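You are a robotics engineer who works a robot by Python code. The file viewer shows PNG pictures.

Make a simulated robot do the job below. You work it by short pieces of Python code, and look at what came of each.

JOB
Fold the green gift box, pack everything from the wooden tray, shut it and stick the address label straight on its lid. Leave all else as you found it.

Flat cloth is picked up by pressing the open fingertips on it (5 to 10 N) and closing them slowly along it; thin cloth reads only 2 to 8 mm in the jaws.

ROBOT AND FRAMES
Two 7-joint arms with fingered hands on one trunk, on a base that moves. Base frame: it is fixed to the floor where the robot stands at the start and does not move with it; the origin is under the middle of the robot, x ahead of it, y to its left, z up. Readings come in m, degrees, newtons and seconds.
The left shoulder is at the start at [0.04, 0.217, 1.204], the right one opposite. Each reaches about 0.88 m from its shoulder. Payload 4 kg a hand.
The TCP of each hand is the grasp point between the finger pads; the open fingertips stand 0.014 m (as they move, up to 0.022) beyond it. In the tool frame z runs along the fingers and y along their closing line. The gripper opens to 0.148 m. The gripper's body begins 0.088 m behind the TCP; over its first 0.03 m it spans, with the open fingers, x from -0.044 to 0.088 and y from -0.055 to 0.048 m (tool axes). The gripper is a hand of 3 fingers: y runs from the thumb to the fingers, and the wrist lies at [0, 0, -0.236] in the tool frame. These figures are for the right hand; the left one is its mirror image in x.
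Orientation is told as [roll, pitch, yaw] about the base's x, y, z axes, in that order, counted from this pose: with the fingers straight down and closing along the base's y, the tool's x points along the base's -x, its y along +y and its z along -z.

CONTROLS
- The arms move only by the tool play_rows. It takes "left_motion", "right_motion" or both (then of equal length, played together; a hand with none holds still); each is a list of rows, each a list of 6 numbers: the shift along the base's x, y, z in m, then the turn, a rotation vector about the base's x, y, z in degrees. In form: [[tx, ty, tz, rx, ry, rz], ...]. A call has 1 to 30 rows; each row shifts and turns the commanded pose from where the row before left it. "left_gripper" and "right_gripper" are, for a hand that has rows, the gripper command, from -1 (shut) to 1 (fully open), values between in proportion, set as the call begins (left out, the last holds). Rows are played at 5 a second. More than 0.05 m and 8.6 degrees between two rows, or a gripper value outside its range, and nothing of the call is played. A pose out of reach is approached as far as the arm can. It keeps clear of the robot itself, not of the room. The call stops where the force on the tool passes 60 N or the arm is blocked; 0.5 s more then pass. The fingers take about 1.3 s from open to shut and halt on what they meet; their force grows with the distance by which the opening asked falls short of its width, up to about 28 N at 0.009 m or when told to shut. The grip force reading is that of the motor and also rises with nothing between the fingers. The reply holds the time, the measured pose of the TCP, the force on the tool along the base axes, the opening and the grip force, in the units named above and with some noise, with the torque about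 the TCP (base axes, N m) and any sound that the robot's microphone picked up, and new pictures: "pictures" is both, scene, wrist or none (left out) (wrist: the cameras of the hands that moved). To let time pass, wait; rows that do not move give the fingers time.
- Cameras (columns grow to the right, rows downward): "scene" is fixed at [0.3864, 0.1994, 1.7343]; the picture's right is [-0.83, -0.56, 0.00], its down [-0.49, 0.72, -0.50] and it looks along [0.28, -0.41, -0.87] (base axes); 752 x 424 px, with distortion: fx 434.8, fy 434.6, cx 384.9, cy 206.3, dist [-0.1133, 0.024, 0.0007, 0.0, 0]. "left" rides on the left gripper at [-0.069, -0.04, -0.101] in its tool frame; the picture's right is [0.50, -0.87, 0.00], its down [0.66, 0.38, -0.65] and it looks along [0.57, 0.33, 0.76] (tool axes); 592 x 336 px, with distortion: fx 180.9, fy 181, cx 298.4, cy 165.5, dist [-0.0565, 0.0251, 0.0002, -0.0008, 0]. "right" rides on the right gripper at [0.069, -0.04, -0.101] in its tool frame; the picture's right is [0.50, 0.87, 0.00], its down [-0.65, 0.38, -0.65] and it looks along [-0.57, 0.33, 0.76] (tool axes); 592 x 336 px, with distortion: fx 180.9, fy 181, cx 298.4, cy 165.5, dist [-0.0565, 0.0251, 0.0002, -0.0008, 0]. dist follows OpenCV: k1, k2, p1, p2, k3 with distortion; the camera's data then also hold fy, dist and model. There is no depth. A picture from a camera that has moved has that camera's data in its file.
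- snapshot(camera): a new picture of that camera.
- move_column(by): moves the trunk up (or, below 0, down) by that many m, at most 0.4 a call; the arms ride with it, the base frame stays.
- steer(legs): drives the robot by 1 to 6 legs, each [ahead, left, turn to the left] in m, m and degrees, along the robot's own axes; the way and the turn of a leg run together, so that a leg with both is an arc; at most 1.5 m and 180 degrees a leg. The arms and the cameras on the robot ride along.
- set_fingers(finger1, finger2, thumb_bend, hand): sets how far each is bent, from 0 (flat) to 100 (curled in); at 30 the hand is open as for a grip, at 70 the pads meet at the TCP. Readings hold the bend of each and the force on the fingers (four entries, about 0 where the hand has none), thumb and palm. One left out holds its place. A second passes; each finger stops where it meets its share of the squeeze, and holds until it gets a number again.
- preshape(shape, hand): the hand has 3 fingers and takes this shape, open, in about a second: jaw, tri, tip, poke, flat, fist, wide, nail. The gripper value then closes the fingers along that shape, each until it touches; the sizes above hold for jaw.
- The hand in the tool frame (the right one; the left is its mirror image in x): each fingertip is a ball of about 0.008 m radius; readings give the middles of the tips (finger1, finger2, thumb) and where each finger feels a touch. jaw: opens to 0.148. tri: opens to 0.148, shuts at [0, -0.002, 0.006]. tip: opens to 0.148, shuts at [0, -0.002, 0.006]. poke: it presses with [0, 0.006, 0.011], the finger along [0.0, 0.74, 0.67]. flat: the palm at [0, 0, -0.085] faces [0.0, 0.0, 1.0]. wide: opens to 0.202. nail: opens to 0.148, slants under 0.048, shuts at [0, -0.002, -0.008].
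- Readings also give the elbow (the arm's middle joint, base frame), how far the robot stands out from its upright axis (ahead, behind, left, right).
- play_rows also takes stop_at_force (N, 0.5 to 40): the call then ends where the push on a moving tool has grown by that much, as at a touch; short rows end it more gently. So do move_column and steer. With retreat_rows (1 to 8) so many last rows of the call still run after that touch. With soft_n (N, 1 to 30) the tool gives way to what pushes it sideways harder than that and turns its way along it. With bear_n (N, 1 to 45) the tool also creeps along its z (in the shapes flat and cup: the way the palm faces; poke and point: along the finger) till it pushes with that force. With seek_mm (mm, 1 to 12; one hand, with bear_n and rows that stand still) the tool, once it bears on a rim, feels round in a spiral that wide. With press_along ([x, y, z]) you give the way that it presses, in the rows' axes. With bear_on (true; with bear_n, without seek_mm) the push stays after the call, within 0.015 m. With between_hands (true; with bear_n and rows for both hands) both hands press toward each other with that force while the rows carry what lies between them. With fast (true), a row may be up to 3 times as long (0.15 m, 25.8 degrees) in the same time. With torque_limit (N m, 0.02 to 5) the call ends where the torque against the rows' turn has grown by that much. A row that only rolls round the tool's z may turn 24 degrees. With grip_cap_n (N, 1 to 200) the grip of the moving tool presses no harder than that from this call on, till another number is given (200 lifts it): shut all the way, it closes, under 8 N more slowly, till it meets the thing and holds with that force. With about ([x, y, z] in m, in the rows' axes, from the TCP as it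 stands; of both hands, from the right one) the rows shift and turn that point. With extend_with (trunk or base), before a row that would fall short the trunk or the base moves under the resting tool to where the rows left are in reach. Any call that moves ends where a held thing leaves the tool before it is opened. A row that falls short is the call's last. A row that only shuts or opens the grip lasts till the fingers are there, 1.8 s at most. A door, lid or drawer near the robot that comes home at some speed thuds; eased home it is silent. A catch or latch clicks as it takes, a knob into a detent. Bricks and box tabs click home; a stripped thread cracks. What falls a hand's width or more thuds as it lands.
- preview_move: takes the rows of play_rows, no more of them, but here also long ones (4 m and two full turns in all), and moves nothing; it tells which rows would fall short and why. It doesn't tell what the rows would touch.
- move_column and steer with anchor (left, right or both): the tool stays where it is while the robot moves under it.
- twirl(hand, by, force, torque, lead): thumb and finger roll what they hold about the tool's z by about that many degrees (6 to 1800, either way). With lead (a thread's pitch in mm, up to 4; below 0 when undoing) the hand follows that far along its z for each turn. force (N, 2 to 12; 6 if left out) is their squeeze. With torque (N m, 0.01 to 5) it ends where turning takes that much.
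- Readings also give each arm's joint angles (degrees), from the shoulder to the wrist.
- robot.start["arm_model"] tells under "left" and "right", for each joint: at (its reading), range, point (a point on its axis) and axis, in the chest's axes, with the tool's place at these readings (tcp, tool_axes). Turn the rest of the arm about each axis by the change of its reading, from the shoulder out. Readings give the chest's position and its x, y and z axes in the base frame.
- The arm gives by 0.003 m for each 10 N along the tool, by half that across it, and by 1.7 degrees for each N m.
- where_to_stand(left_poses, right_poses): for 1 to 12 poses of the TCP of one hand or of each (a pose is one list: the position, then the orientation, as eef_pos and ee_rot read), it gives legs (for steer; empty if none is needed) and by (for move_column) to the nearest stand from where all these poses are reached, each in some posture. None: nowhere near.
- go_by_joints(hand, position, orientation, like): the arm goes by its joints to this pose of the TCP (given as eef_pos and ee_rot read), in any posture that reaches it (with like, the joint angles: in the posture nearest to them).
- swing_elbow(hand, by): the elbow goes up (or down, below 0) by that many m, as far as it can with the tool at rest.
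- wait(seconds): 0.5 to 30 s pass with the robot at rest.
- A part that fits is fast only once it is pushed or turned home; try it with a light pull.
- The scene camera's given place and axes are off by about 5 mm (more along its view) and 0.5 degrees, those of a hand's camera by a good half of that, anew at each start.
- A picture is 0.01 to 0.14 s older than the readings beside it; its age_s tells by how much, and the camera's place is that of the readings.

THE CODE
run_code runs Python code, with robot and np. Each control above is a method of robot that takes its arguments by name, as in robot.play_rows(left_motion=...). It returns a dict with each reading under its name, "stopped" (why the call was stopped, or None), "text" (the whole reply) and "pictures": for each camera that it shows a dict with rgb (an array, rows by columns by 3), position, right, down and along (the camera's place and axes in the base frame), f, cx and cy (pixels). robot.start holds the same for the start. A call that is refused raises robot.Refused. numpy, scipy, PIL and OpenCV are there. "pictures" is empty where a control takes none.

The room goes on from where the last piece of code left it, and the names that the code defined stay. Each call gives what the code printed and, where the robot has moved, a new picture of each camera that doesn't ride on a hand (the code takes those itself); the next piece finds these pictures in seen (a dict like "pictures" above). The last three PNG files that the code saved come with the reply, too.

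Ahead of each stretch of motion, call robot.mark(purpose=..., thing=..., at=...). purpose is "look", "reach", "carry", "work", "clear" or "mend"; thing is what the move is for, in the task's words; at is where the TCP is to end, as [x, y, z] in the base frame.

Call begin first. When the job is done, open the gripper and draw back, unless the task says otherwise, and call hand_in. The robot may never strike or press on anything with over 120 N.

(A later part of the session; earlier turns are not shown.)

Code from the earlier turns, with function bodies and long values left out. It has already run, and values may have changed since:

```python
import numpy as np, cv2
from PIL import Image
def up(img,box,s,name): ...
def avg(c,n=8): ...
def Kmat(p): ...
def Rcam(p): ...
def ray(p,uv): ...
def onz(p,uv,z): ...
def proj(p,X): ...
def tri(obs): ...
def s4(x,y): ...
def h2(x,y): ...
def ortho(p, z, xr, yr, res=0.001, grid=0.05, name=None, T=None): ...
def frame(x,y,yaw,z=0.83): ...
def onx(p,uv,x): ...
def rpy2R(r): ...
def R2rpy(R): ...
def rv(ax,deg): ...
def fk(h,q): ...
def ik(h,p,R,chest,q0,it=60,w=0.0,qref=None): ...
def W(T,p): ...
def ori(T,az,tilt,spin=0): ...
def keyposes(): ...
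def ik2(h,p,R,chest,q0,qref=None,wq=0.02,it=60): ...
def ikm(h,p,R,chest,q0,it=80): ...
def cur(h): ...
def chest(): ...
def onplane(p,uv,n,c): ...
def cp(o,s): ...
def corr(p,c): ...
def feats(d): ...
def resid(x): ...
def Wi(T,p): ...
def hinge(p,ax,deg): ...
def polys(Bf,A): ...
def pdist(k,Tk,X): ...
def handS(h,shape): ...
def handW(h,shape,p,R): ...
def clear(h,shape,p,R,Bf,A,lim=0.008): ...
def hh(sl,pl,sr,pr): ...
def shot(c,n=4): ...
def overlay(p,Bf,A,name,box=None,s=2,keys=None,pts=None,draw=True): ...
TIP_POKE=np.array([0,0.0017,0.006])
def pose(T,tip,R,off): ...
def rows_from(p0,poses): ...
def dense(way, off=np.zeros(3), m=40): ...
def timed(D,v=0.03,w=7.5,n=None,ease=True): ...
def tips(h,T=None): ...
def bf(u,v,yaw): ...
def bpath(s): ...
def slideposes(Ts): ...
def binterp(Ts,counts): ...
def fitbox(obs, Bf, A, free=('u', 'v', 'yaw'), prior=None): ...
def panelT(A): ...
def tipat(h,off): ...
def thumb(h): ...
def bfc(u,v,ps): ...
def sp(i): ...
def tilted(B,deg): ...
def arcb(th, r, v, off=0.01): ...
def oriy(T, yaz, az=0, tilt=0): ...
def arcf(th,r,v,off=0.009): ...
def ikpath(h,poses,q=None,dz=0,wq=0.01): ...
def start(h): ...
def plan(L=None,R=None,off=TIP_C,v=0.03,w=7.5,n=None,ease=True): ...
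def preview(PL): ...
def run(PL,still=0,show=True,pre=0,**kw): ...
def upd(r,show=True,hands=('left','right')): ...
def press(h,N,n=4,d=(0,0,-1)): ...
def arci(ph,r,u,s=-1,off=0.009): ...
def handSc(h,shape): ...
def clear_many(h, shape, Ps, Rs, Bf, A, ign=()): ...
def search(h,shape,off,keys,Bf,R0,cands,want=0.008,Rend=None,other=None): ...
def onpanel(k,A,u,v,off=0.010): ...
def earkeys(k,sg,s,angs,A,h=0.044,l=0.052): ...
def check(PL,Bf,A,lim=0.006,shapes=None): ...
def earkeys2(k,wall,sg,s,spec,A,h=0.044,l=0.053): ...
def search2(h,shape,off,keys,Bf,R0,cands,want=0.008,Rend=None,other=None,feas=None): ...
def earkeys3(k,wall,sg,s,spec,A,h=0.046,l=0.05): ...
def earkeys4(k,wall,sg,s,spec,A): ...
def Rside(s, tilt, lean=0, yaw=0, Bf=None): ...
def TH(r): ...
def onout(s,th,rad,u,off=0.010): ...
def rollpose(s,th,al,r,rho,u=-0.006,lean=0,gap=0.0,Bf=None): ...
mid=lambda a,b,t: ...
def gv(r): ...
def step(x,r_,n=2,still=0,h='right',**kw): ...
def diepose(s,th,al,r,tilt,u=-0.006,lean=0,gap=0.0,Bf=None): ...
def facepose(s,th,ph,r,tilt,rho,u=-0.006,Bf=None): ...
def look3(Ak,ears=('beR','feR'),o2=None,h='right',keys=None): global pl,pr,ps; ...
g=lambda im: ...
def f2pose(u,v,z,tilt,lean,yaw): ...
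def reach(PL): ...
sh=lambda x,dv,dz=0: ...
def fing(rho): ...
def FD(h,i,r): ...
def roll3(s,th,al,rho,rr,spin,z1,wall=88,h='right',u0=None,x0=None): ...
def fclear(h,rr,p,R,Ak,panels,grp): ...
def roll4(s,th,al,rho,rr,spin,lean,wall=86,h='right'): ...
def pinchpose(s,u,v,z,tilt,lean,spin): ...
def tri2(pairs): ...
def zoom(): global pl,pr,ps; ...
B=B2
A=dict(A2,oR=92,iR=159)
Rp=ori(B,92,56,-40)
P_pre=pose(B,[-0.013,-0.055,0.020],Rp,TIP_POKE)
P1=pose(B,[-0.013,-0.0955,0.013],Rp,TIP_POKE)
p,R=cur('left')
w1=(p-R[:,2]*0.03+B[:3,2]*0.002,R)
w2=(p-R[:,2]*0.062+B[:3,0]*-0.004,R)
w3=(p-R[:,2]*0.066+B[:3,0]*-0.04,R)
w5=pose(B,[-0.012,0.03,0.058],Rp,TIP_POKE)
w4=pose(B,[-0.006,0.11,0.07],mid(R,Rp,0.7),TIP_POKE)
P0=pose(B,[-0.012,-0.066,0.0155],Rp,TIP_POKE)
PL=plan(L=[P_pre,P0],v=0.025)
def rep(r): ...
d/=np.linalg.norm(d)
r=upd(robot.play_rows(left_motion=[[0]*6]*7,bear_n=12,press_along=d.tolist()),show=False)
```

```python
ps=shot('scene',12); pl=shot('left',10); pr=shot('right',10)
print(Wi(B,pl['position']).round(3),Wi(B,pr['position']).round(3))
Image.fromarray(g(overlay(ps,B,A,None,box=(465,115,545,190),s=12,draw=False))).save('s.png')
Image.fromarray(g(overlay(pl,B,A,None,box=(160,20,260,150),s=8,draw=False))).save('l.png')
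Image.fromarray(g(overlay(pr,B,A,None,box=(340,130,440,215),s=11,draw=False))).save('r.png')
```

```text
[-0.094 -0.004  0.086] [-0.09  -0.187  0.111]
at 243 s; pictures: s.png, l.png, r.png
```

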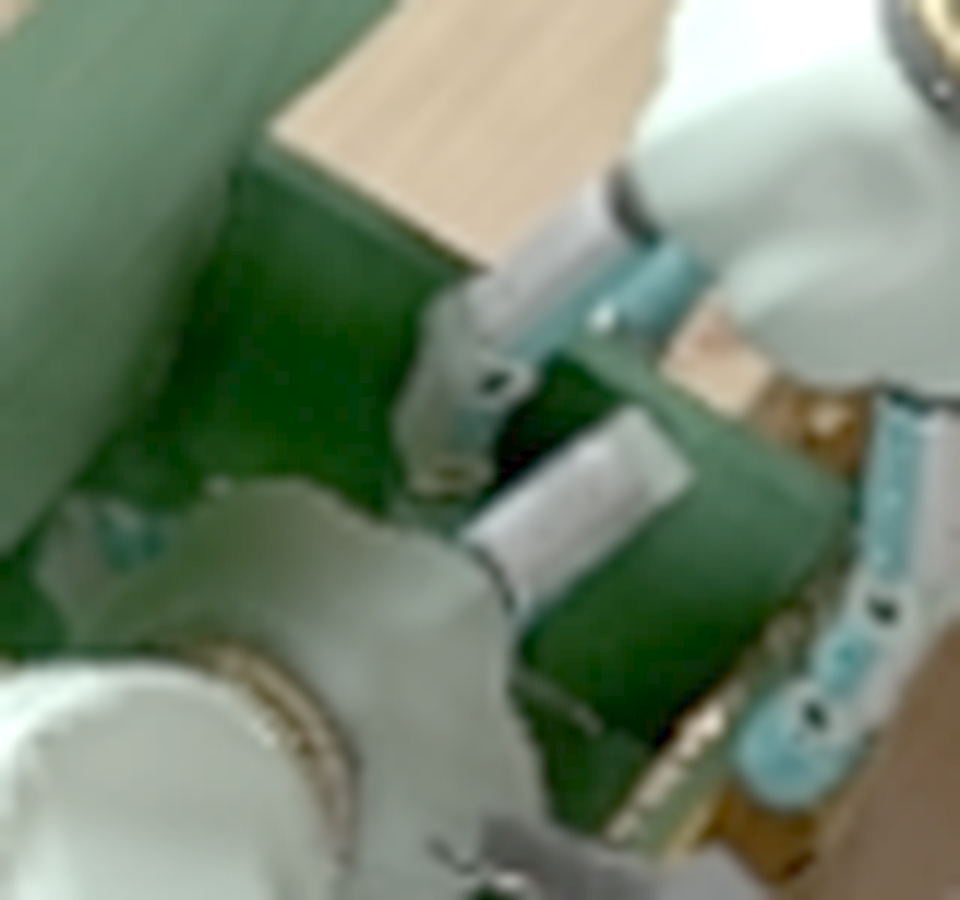

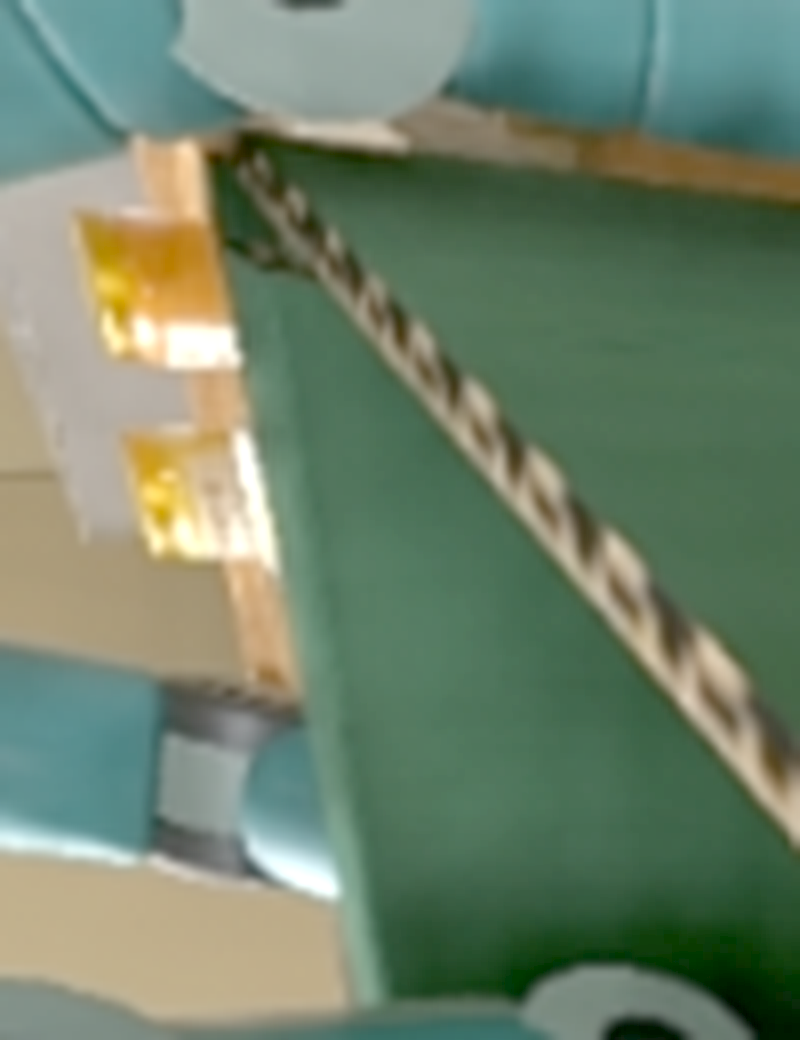

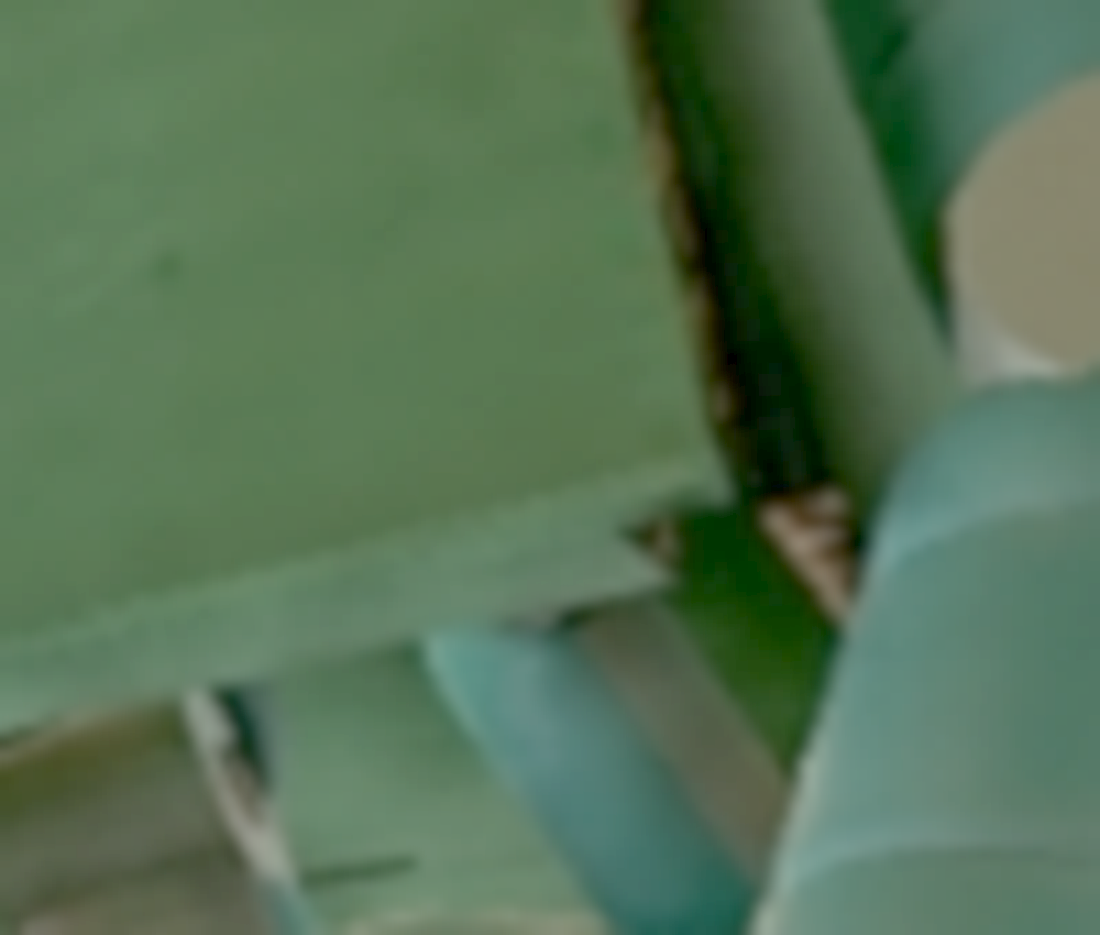

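```python
r=upd(robot.set_fingers(finger2=56,hand='right'),show=False); rep(r)
a=np.radians(22); d=-B[:3,1]*np.cos(a)+B[:3,2]*np.sin(a)
p,R=cur('left'); rf=np.hypot(*r['right_fingertips'][1][:2]); print(rf,[hh('poke',(p+d*s,R),[0.077,rf,0.008],cur('right')) for s in (0,0.01,0.02)])
```

```text
t 243.5 None []
  left F [-0.8 10.5  3.6] ff [0.0, 0.0, 0.1, 0.0, 11.1, 0.1] [78.0, 78.0, 90.0] [[-0.0205, -0.0614, 0.0519], [0.0055, -0.0496, 0.0339], [-0.0125, -0.0828, 0.0156]]
  right F [  0.7 -11.1   0.4] ff [2.0, 0.1, 0.0, 0.0, 12.6, 0.0] [32.0, 55.0, 70.0] [[-0.0832, -0.0975, 0.0128], [0.0075, -0.0873, 0.036], [-0.008, -0.1223, 0.0313]]
0.034662371528791855 [(20, 'f13', 'f22'), (16, 'thtip', 'f2tip'), (7, 'f23', 'f2tip')]
at 244 s; pictures: scene
```

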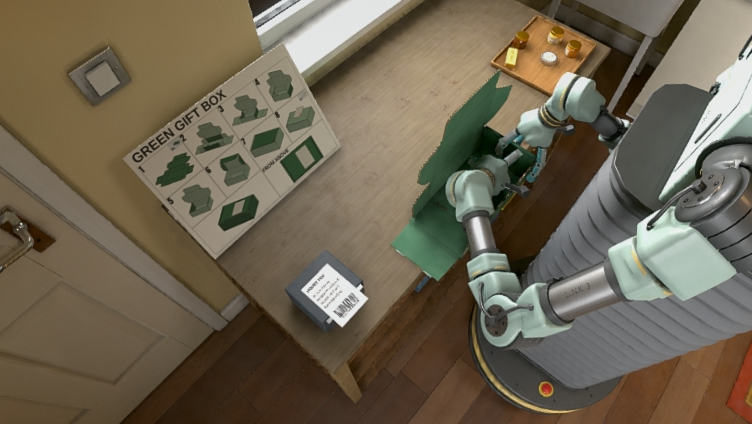

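```python
ps0=ps; ps=shot('scene',10); pl=shot('left',4); pr=shot('right',4)
a_=overlay(ps0,B,A,None,box=(400,55,560,225),s=4.5,keys=['back','lid','tuck','wR','wL']); b_=overlay(ps,B,A,None,box=(400,55,560,225),s=4.5,keys=['back','lid','tuck','wR','wL'])
Image.fromarray(g(np.hstack([a_,b_]))).save('s.png')
Image.fromarray(g(overlay(pl,B,A,None,s=2,keys=['back']))).save('l.png'); Image.fromarray(g(overlay(pr,B,A,None,s=2,keys=['back']))).save('r.png')
```

```text
at 244 s; pictures: s.png, l.png, r.png
```

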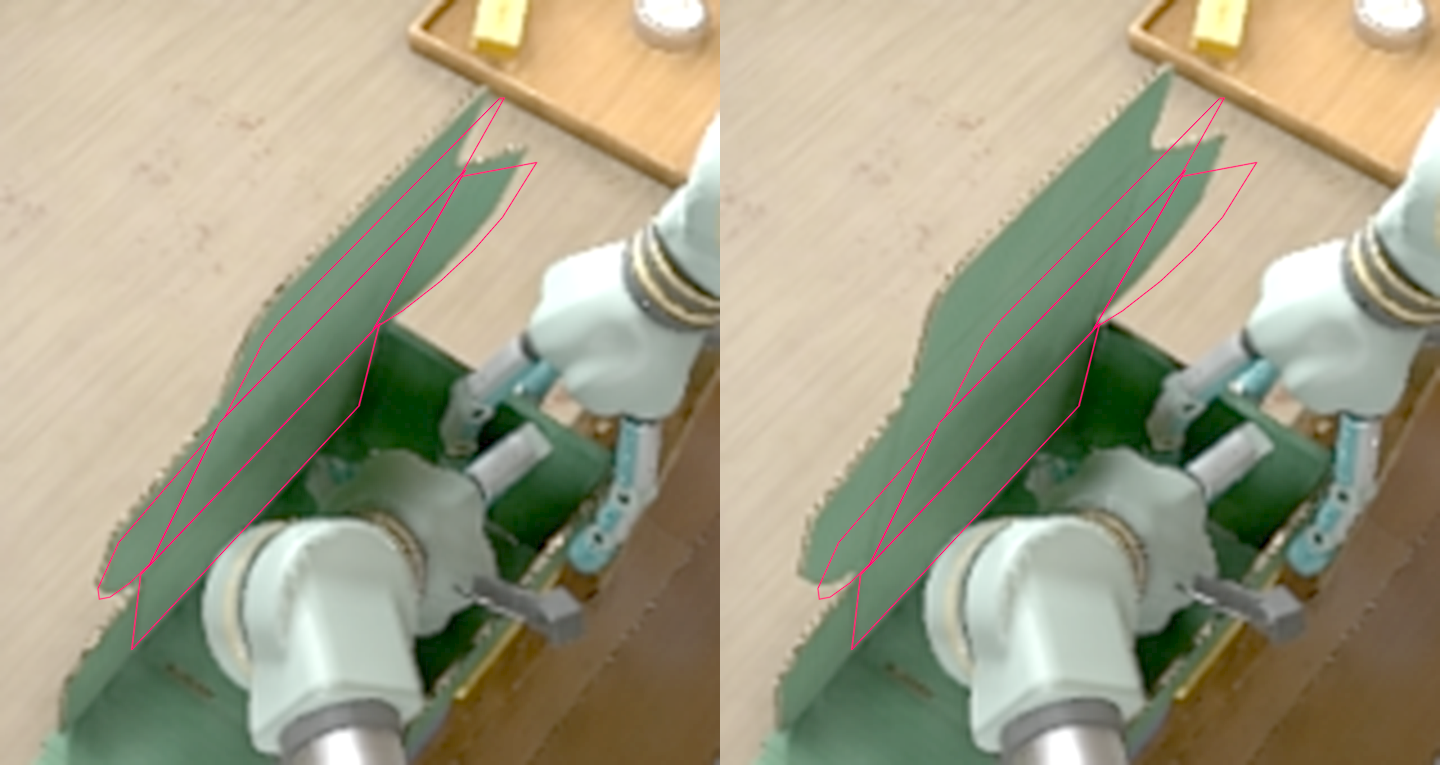

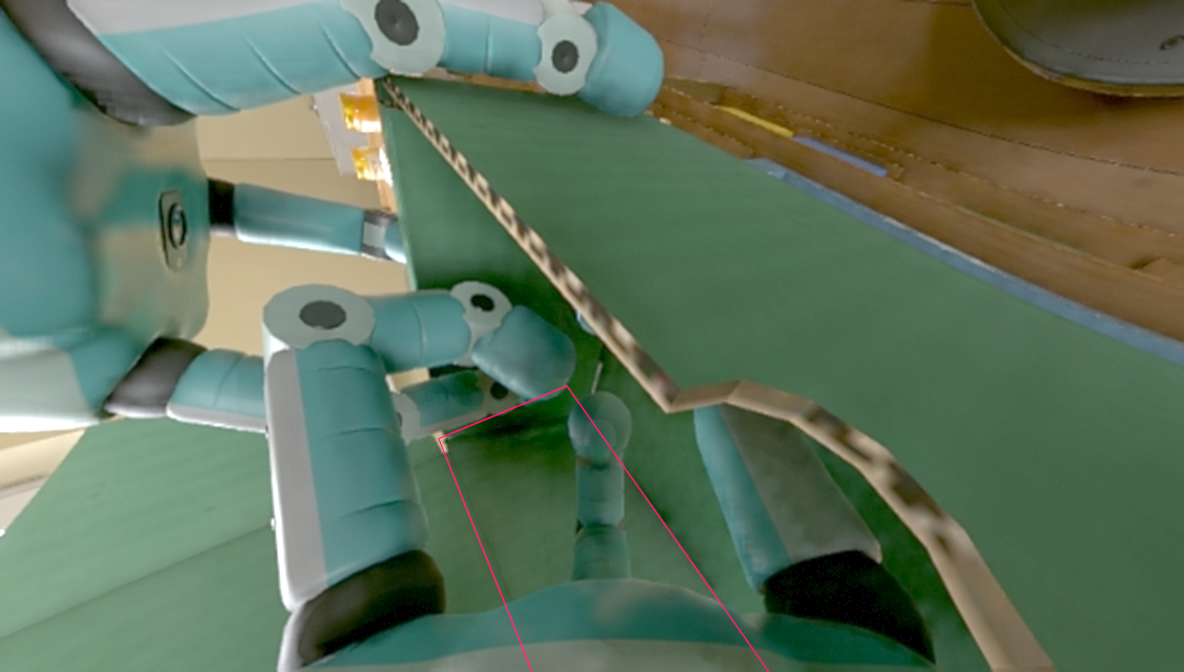

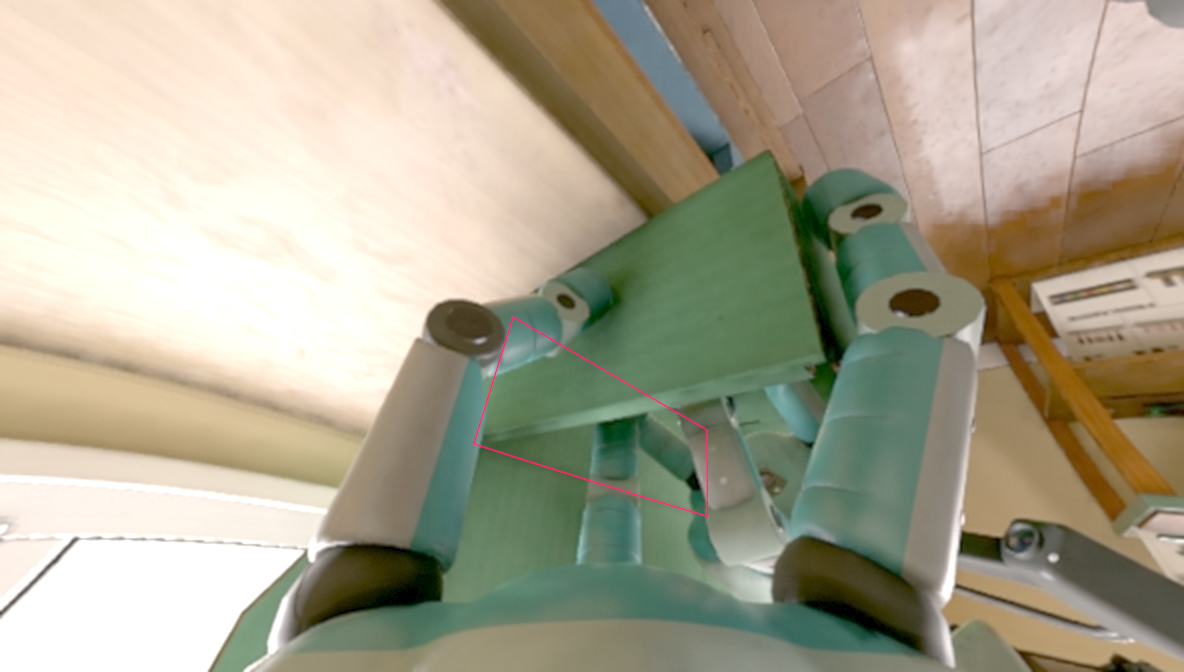

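```python
r=upd(robot.play_rows(left_motion=[[0]*6]*7,bear_n=13,press_along=d.tolist()),show=False); rep(r)
look3(A)
```

```text
t 245.5 None []
  left F [-0.5  9.4  1.6] ff [0.0, 0.0, 0.0, 0.0, 10.6, 0.1] [78.0, 78.0, 90.0] [[-0.0214, -0.0665, 0.0531], [0.0046, -0.0546, 0.0352], [-0.0143, -0.0883, 0.0142]]
  right F [  1.6 -11.2   0.1] ff [2.3, 0.1, 0.0, 0.0, 12.3, 0.0] [32.0, 56.0, 70.0] [[-0.0834, -0.0971, 0.0128], [0.0062, -0.0878, 0.0351], [-0.0082, -0.1221, 0.0312]]
crop (416, 93)
at 246 s; pictures: scene, s.png, r.png, l.png
```

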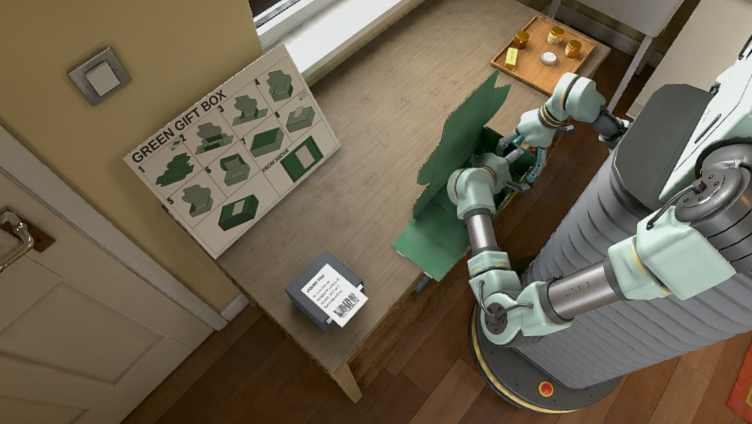

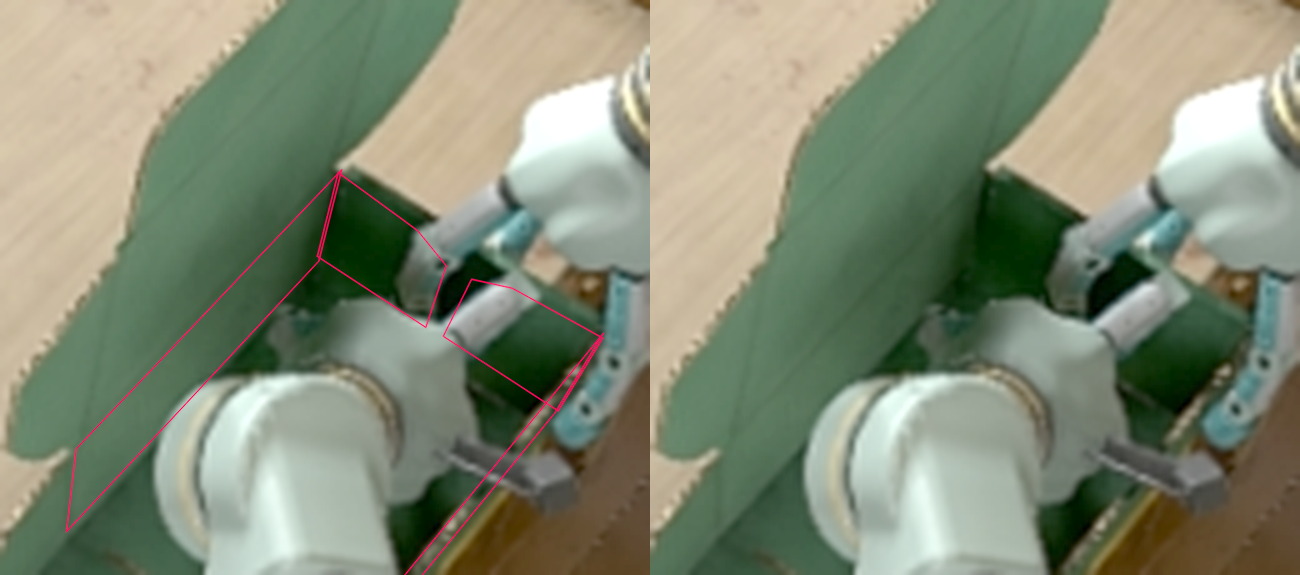

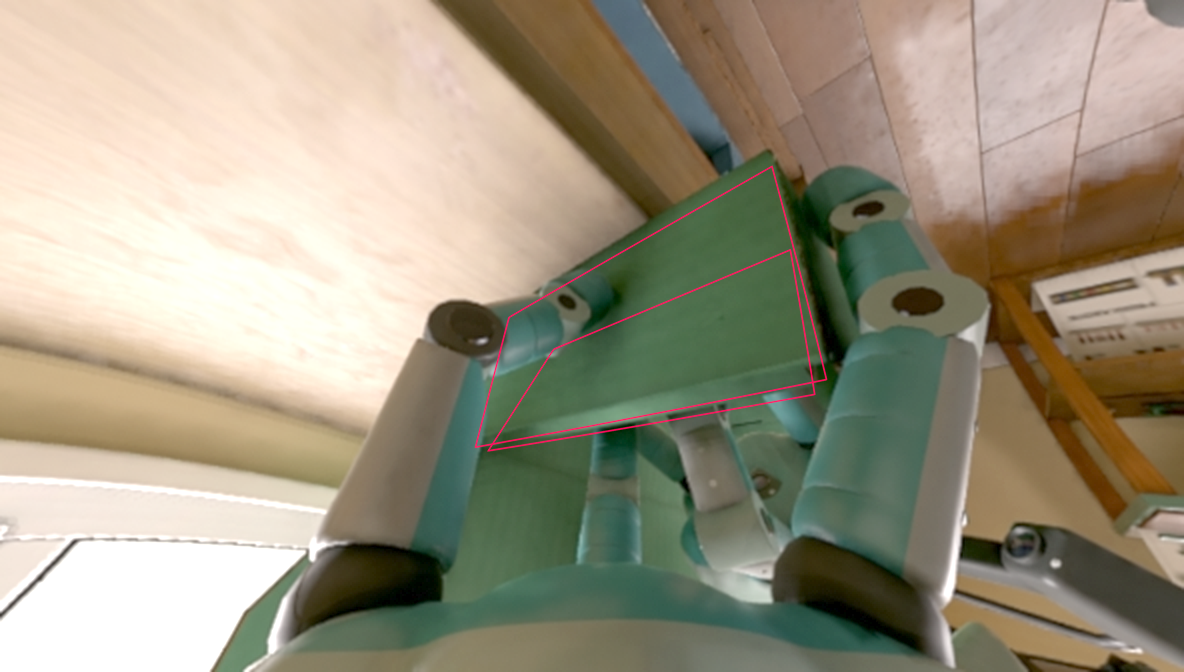

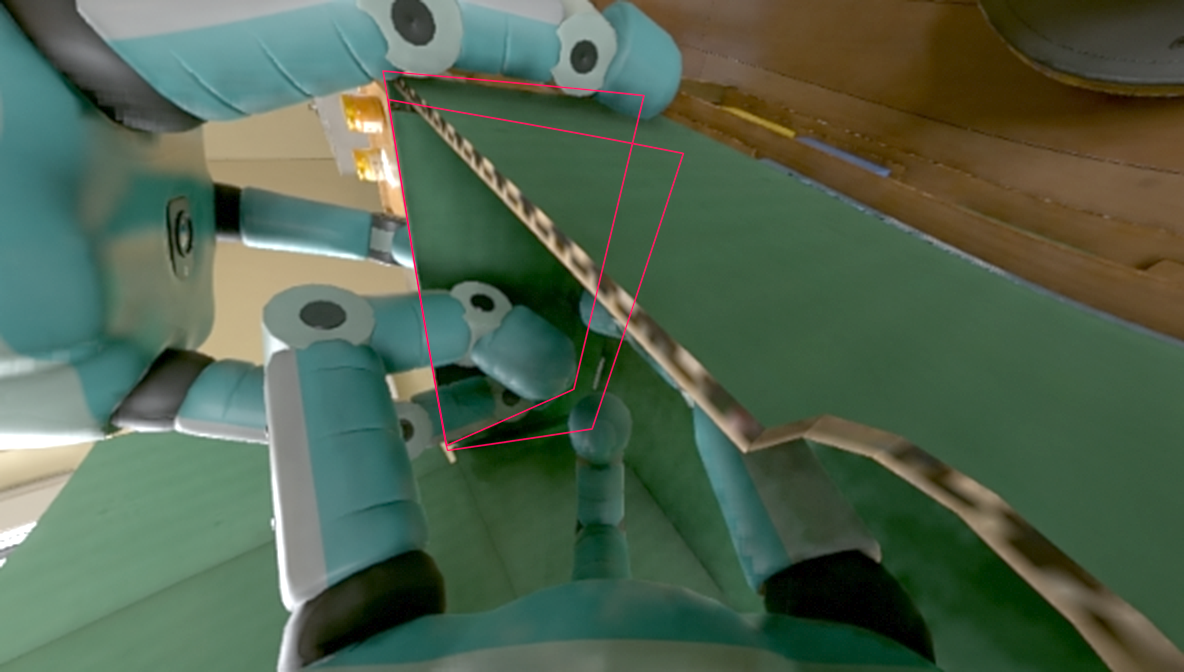

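```python
a=np.radians(30); d=-B[:3,1]*np.cos(a)+B[:3,2]*np.sin(a)
r=upd(robot.play_rows(left_motion=[[0]*6]*8,bear_n=13,press_along=d.tolist()),show=False); rep(r)
look3(A)
```

```text
t 248.0 None []
  left F [ 0.  10.2 -2.3] ff [0.0, 0.0, 0.1, 0.1, 9.8, 0.0] [78.0, 78.0, 89.0] [[-0.0218, -0.0735, 0.0563], [0.0042, -0.0616, 0.0384], [-0.0152, -0.0939, 0.018]]
  right F [ 0.7 -9.7  3.3] ff [2.6, 0.1, 0.0, 0.1, 9.9, 0.1] [32.0, 56.0, 71.0] [[-0.0841, -0.0998, 0.0127], [0.006, -0.0875, 0.0358], [-0.0103, -0.1184, 0.034]]
crop (416, 93)
at 248 s; pictures: scene, s.png, r.png, l.png
```

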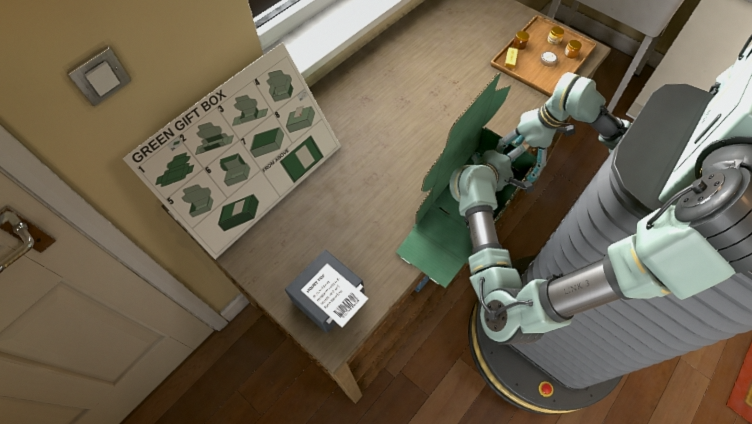

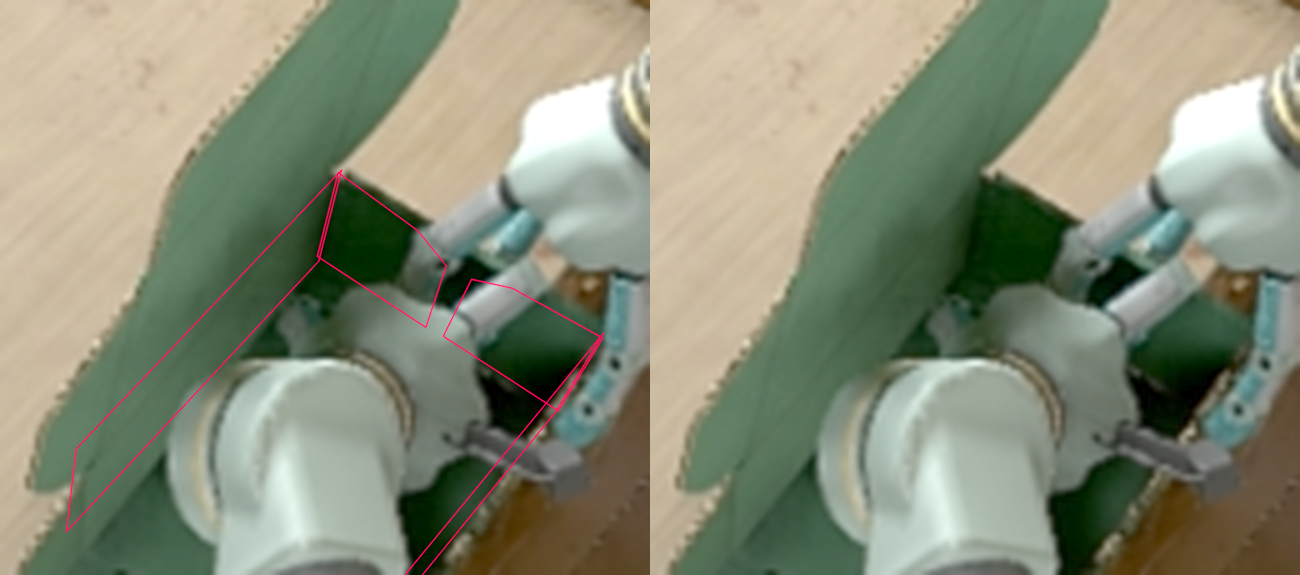

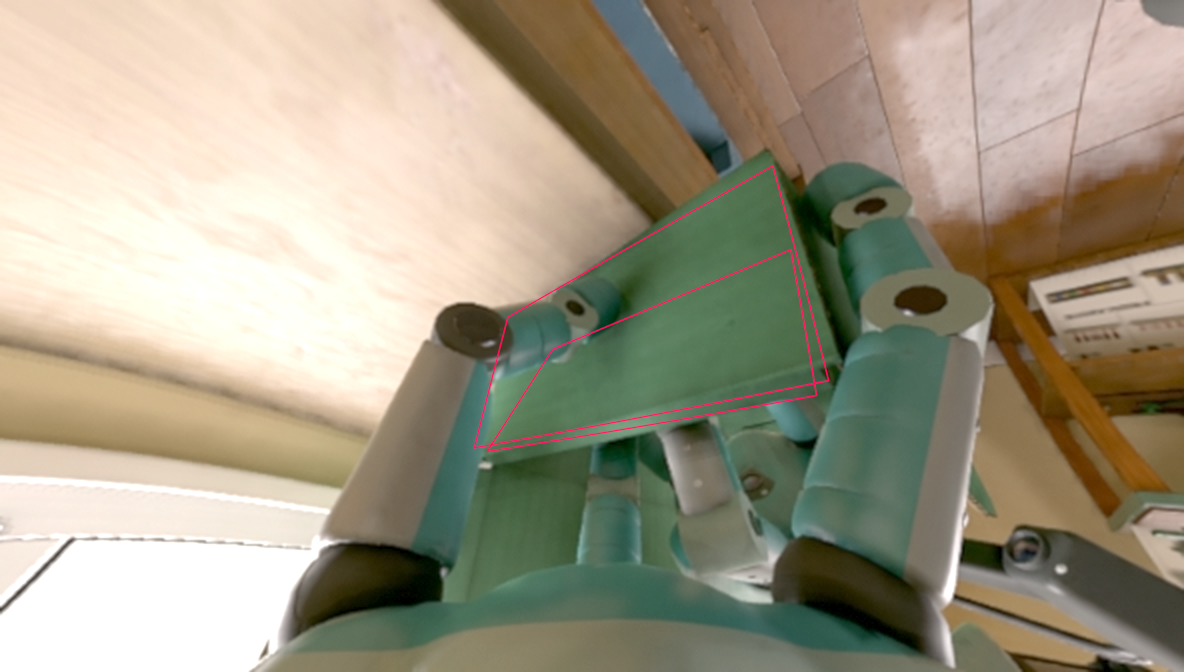

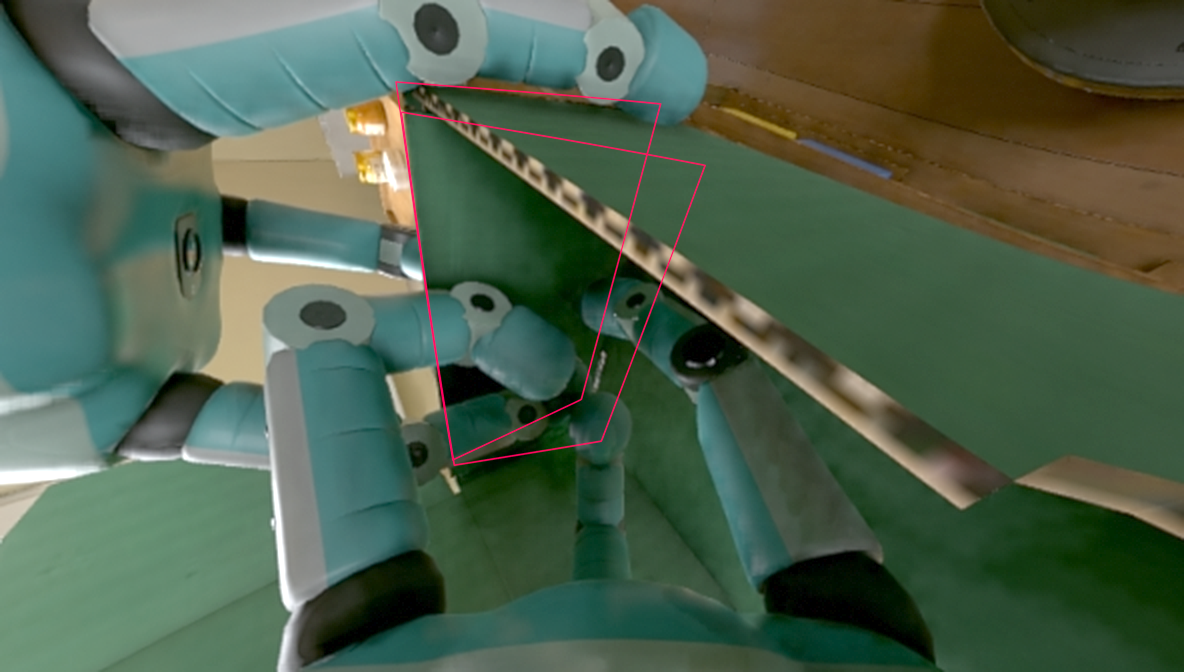

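```python
ps=shot('scene',10); pl=shot('left',6); pr=shot('right',6)
Image.fromarray(g(overlay(ps,B,A,None,box=(385,110,555,300),s=6,keys=['oL','iL','base','front']))).save('s.png')
Image.fromarray(g(overlay(pl,B,A,None,box=(200,120,360,270),s=6,draw=False))).save('l.png')
Image.fromarray(g(overlay(pr,B,A,None,box=(220,60,450,250),s=5,draw=False))).save('r.png')
```

```text
at 248 s; pictures: s.png, l.png, r.png
```

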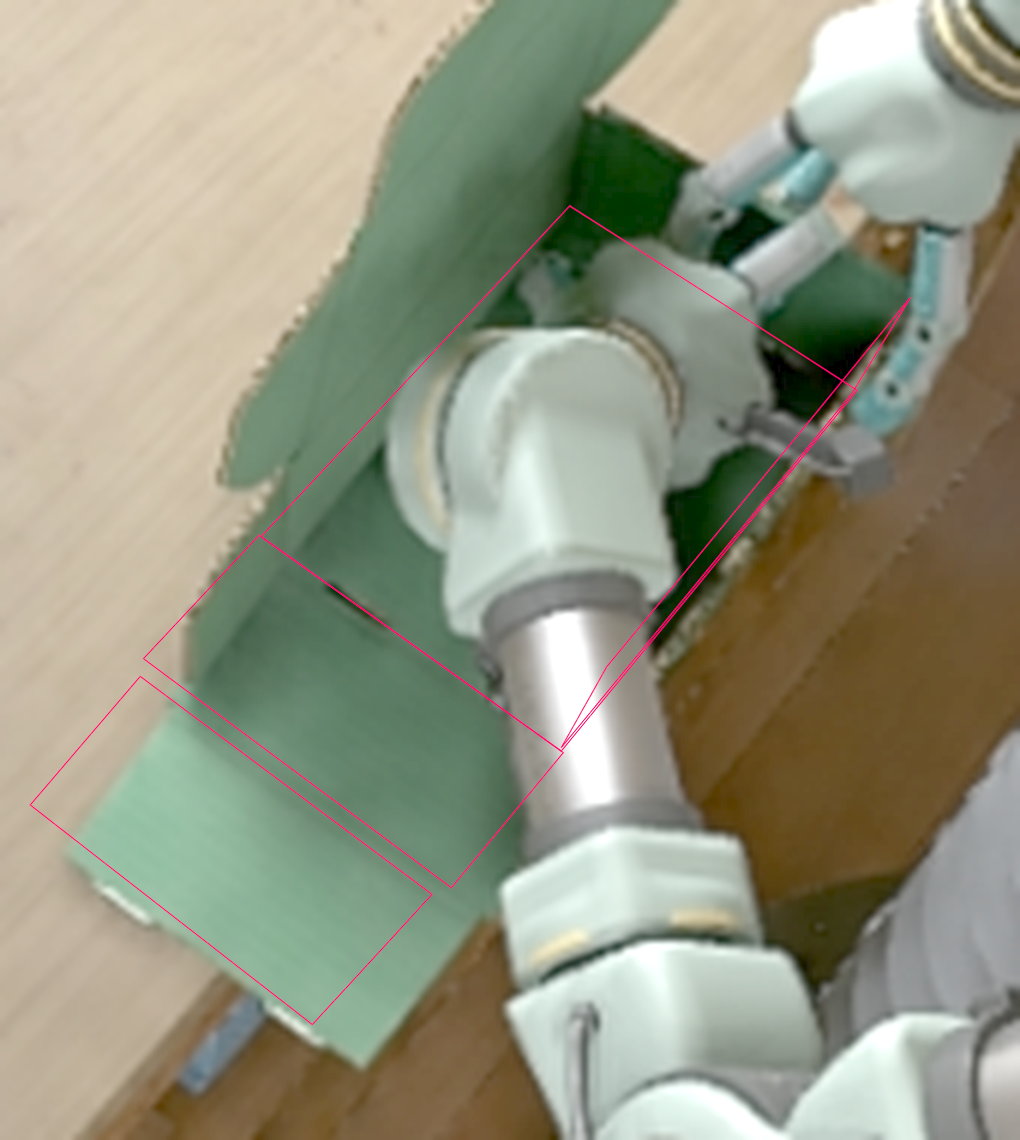

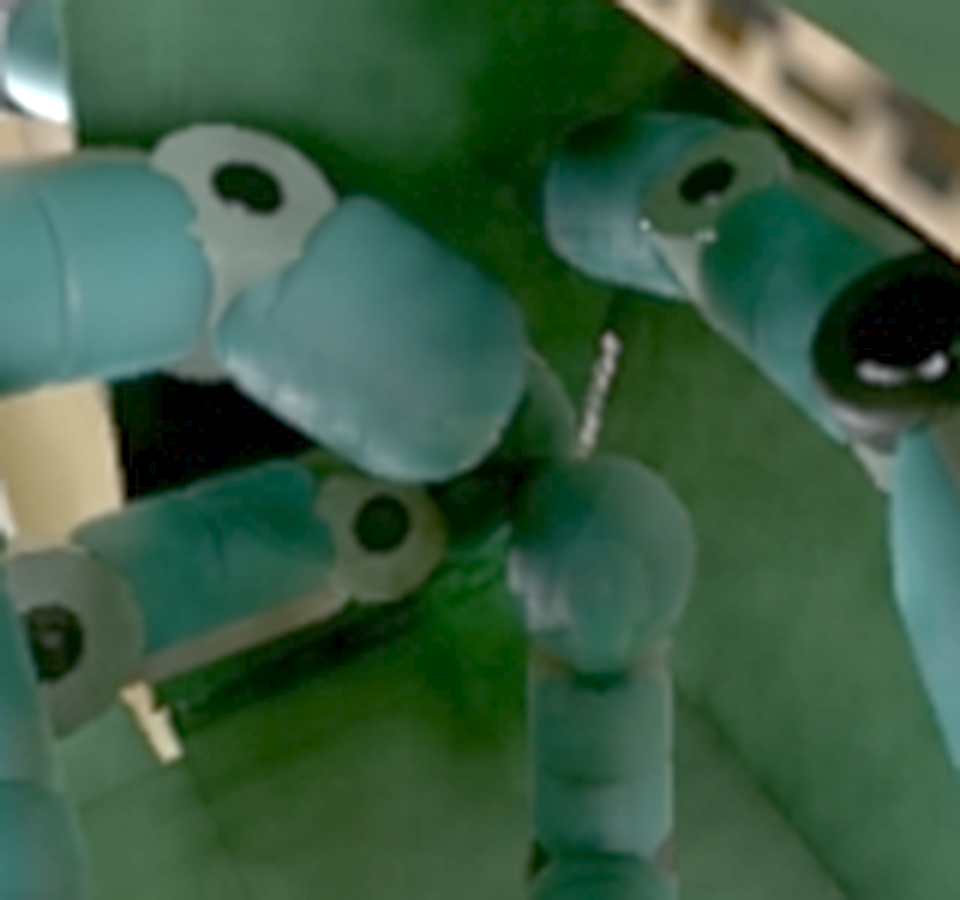

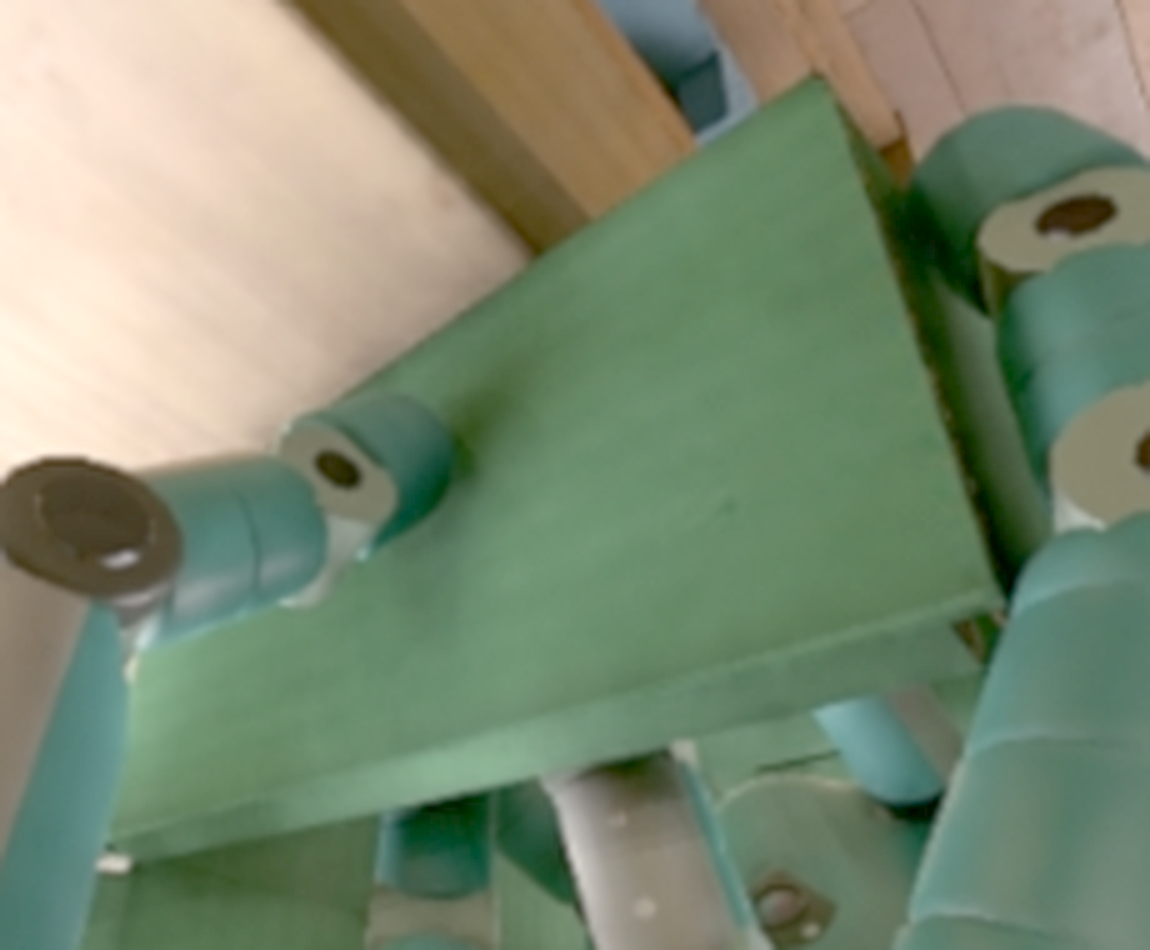

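```python
s6=cp((385,110),6); r5=cp((220,60),5)
obs=[(pr,r5(818,74),'oR',(-0.075,-0.1112)),(pr,r5(998,595),'oR',(-0.075,-0.1848)),(pr,r5(530,263),'oR',(-0.075,-0.1112),(0.075,-0.1112)),(pr,r5(108,843),'oR',(0.075,-0.1848)),
     (ps,s6(64,850),'iL',(0.068,0.2618)),(ps,s6(362,1068),'iL',(-0.068,0.2618)),(ps,s6(357,607),'base',(0.039,0.1055)),(ps,s6(603,108),'oR',(0.075,-0.1848))]
B2,A2=fitbox(obs,B,A,free=('u','v','yaw','oR'))
B3,A3=fitbox(obs,B,A,free=('u','v','yaw','oR','roll','pitch','z'))
print(tips('left',B2),tips('right',B2))
```

```text
{'u': (0.0202, 0.0005), 'v': (0.106, 0.0006), 'yaw': (3.0, 0.2), 'oR': (91.2, 0.8)} res [-1.5  2.5 -2.6 -1.3  2.3  3.9  0.2  1.9 -1.   2.  -3.3  1.1 -2.1 -1.
  1.5]
{'u': (0.0224, 0.0006), 'v': (0.1047, 0.0009), 'yaw': (2.9, 0.2), 'oR': (90.0, 0.8), 'roll': (-2.8, 0.7), 'pitch': (-2.4, 0.4), 'z': (-0.0048, 0.0012)} res [ 0.4 -0.   0.3  0.3  0.8  0.1 -0.   1.   0.9 -0.9 -0.9  0.1 -0.8 -0.8
  0.3]
[[-0.0172 -0.0723  0.0563]
 [ 0.0094 -0.0619  0.0384]
 [-0.0117 -0.0931  0.018 ]] [[-0.0809 -0.095   0.0127]
 [ 0.0097 -0.0879  0.0358]
 [-0.0082 -0.1178  0.034 ]]
at 248 s; pictures: none, as the robot has not moved
```

```python
B=B2; A=dict(A,oR=91,iR=179,back=82)
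d=-B[:3,1]
r=upd(robot.play_rows(left_motion=[[0,0,-0.0012,0,0,0]]*5+[[0]*6]*2,bear_n=13,press_along=d.tolist()),show=False); rep(r)
ps=shot('scene',10); pl=shot('left',6); pr=shot('right',6)
Image.fromarray(g(overlay(ps,B,A,None,box=(385,110,555,300),s=6,keys=['oL','iL','base','front']))).save('s.png')
Image.fromarray(g(overlay(pl,B,A,None,box=(200,120,360,270),s=6,draw=False))).save('l.png')
Image.fromarray(g(overlay(pr,B,A,None,box=(220,60,450,250),s=5,draw=False))).save('r.png')
```

```text
t 249.7 None []
  left F [-2.2 11.4  1.5] ff [0.1, 0.0, 0.0, 0.0, 12.0, 0.0] [78.0, 78.0, 90.0] [[-0.0178, -0.0744, 0.0511], [0.0088, -0.0641, 0.0331], [-0.0103, -0.0963, 0.0159]]
  right F [  1.4 -12.2   0.2] ff [1.7, 0.1, 0.0, 0.1, 11.2, 0.0] [32.0, 56.0, 70.0] [[-0.0808, -0.0972, 0.0108], [0.0098, -0.09, 0.0327], [-0.0071, -0.1209, 0.0304]]
at 250 s; pictures: scene, s.png, l.png, r.png
```

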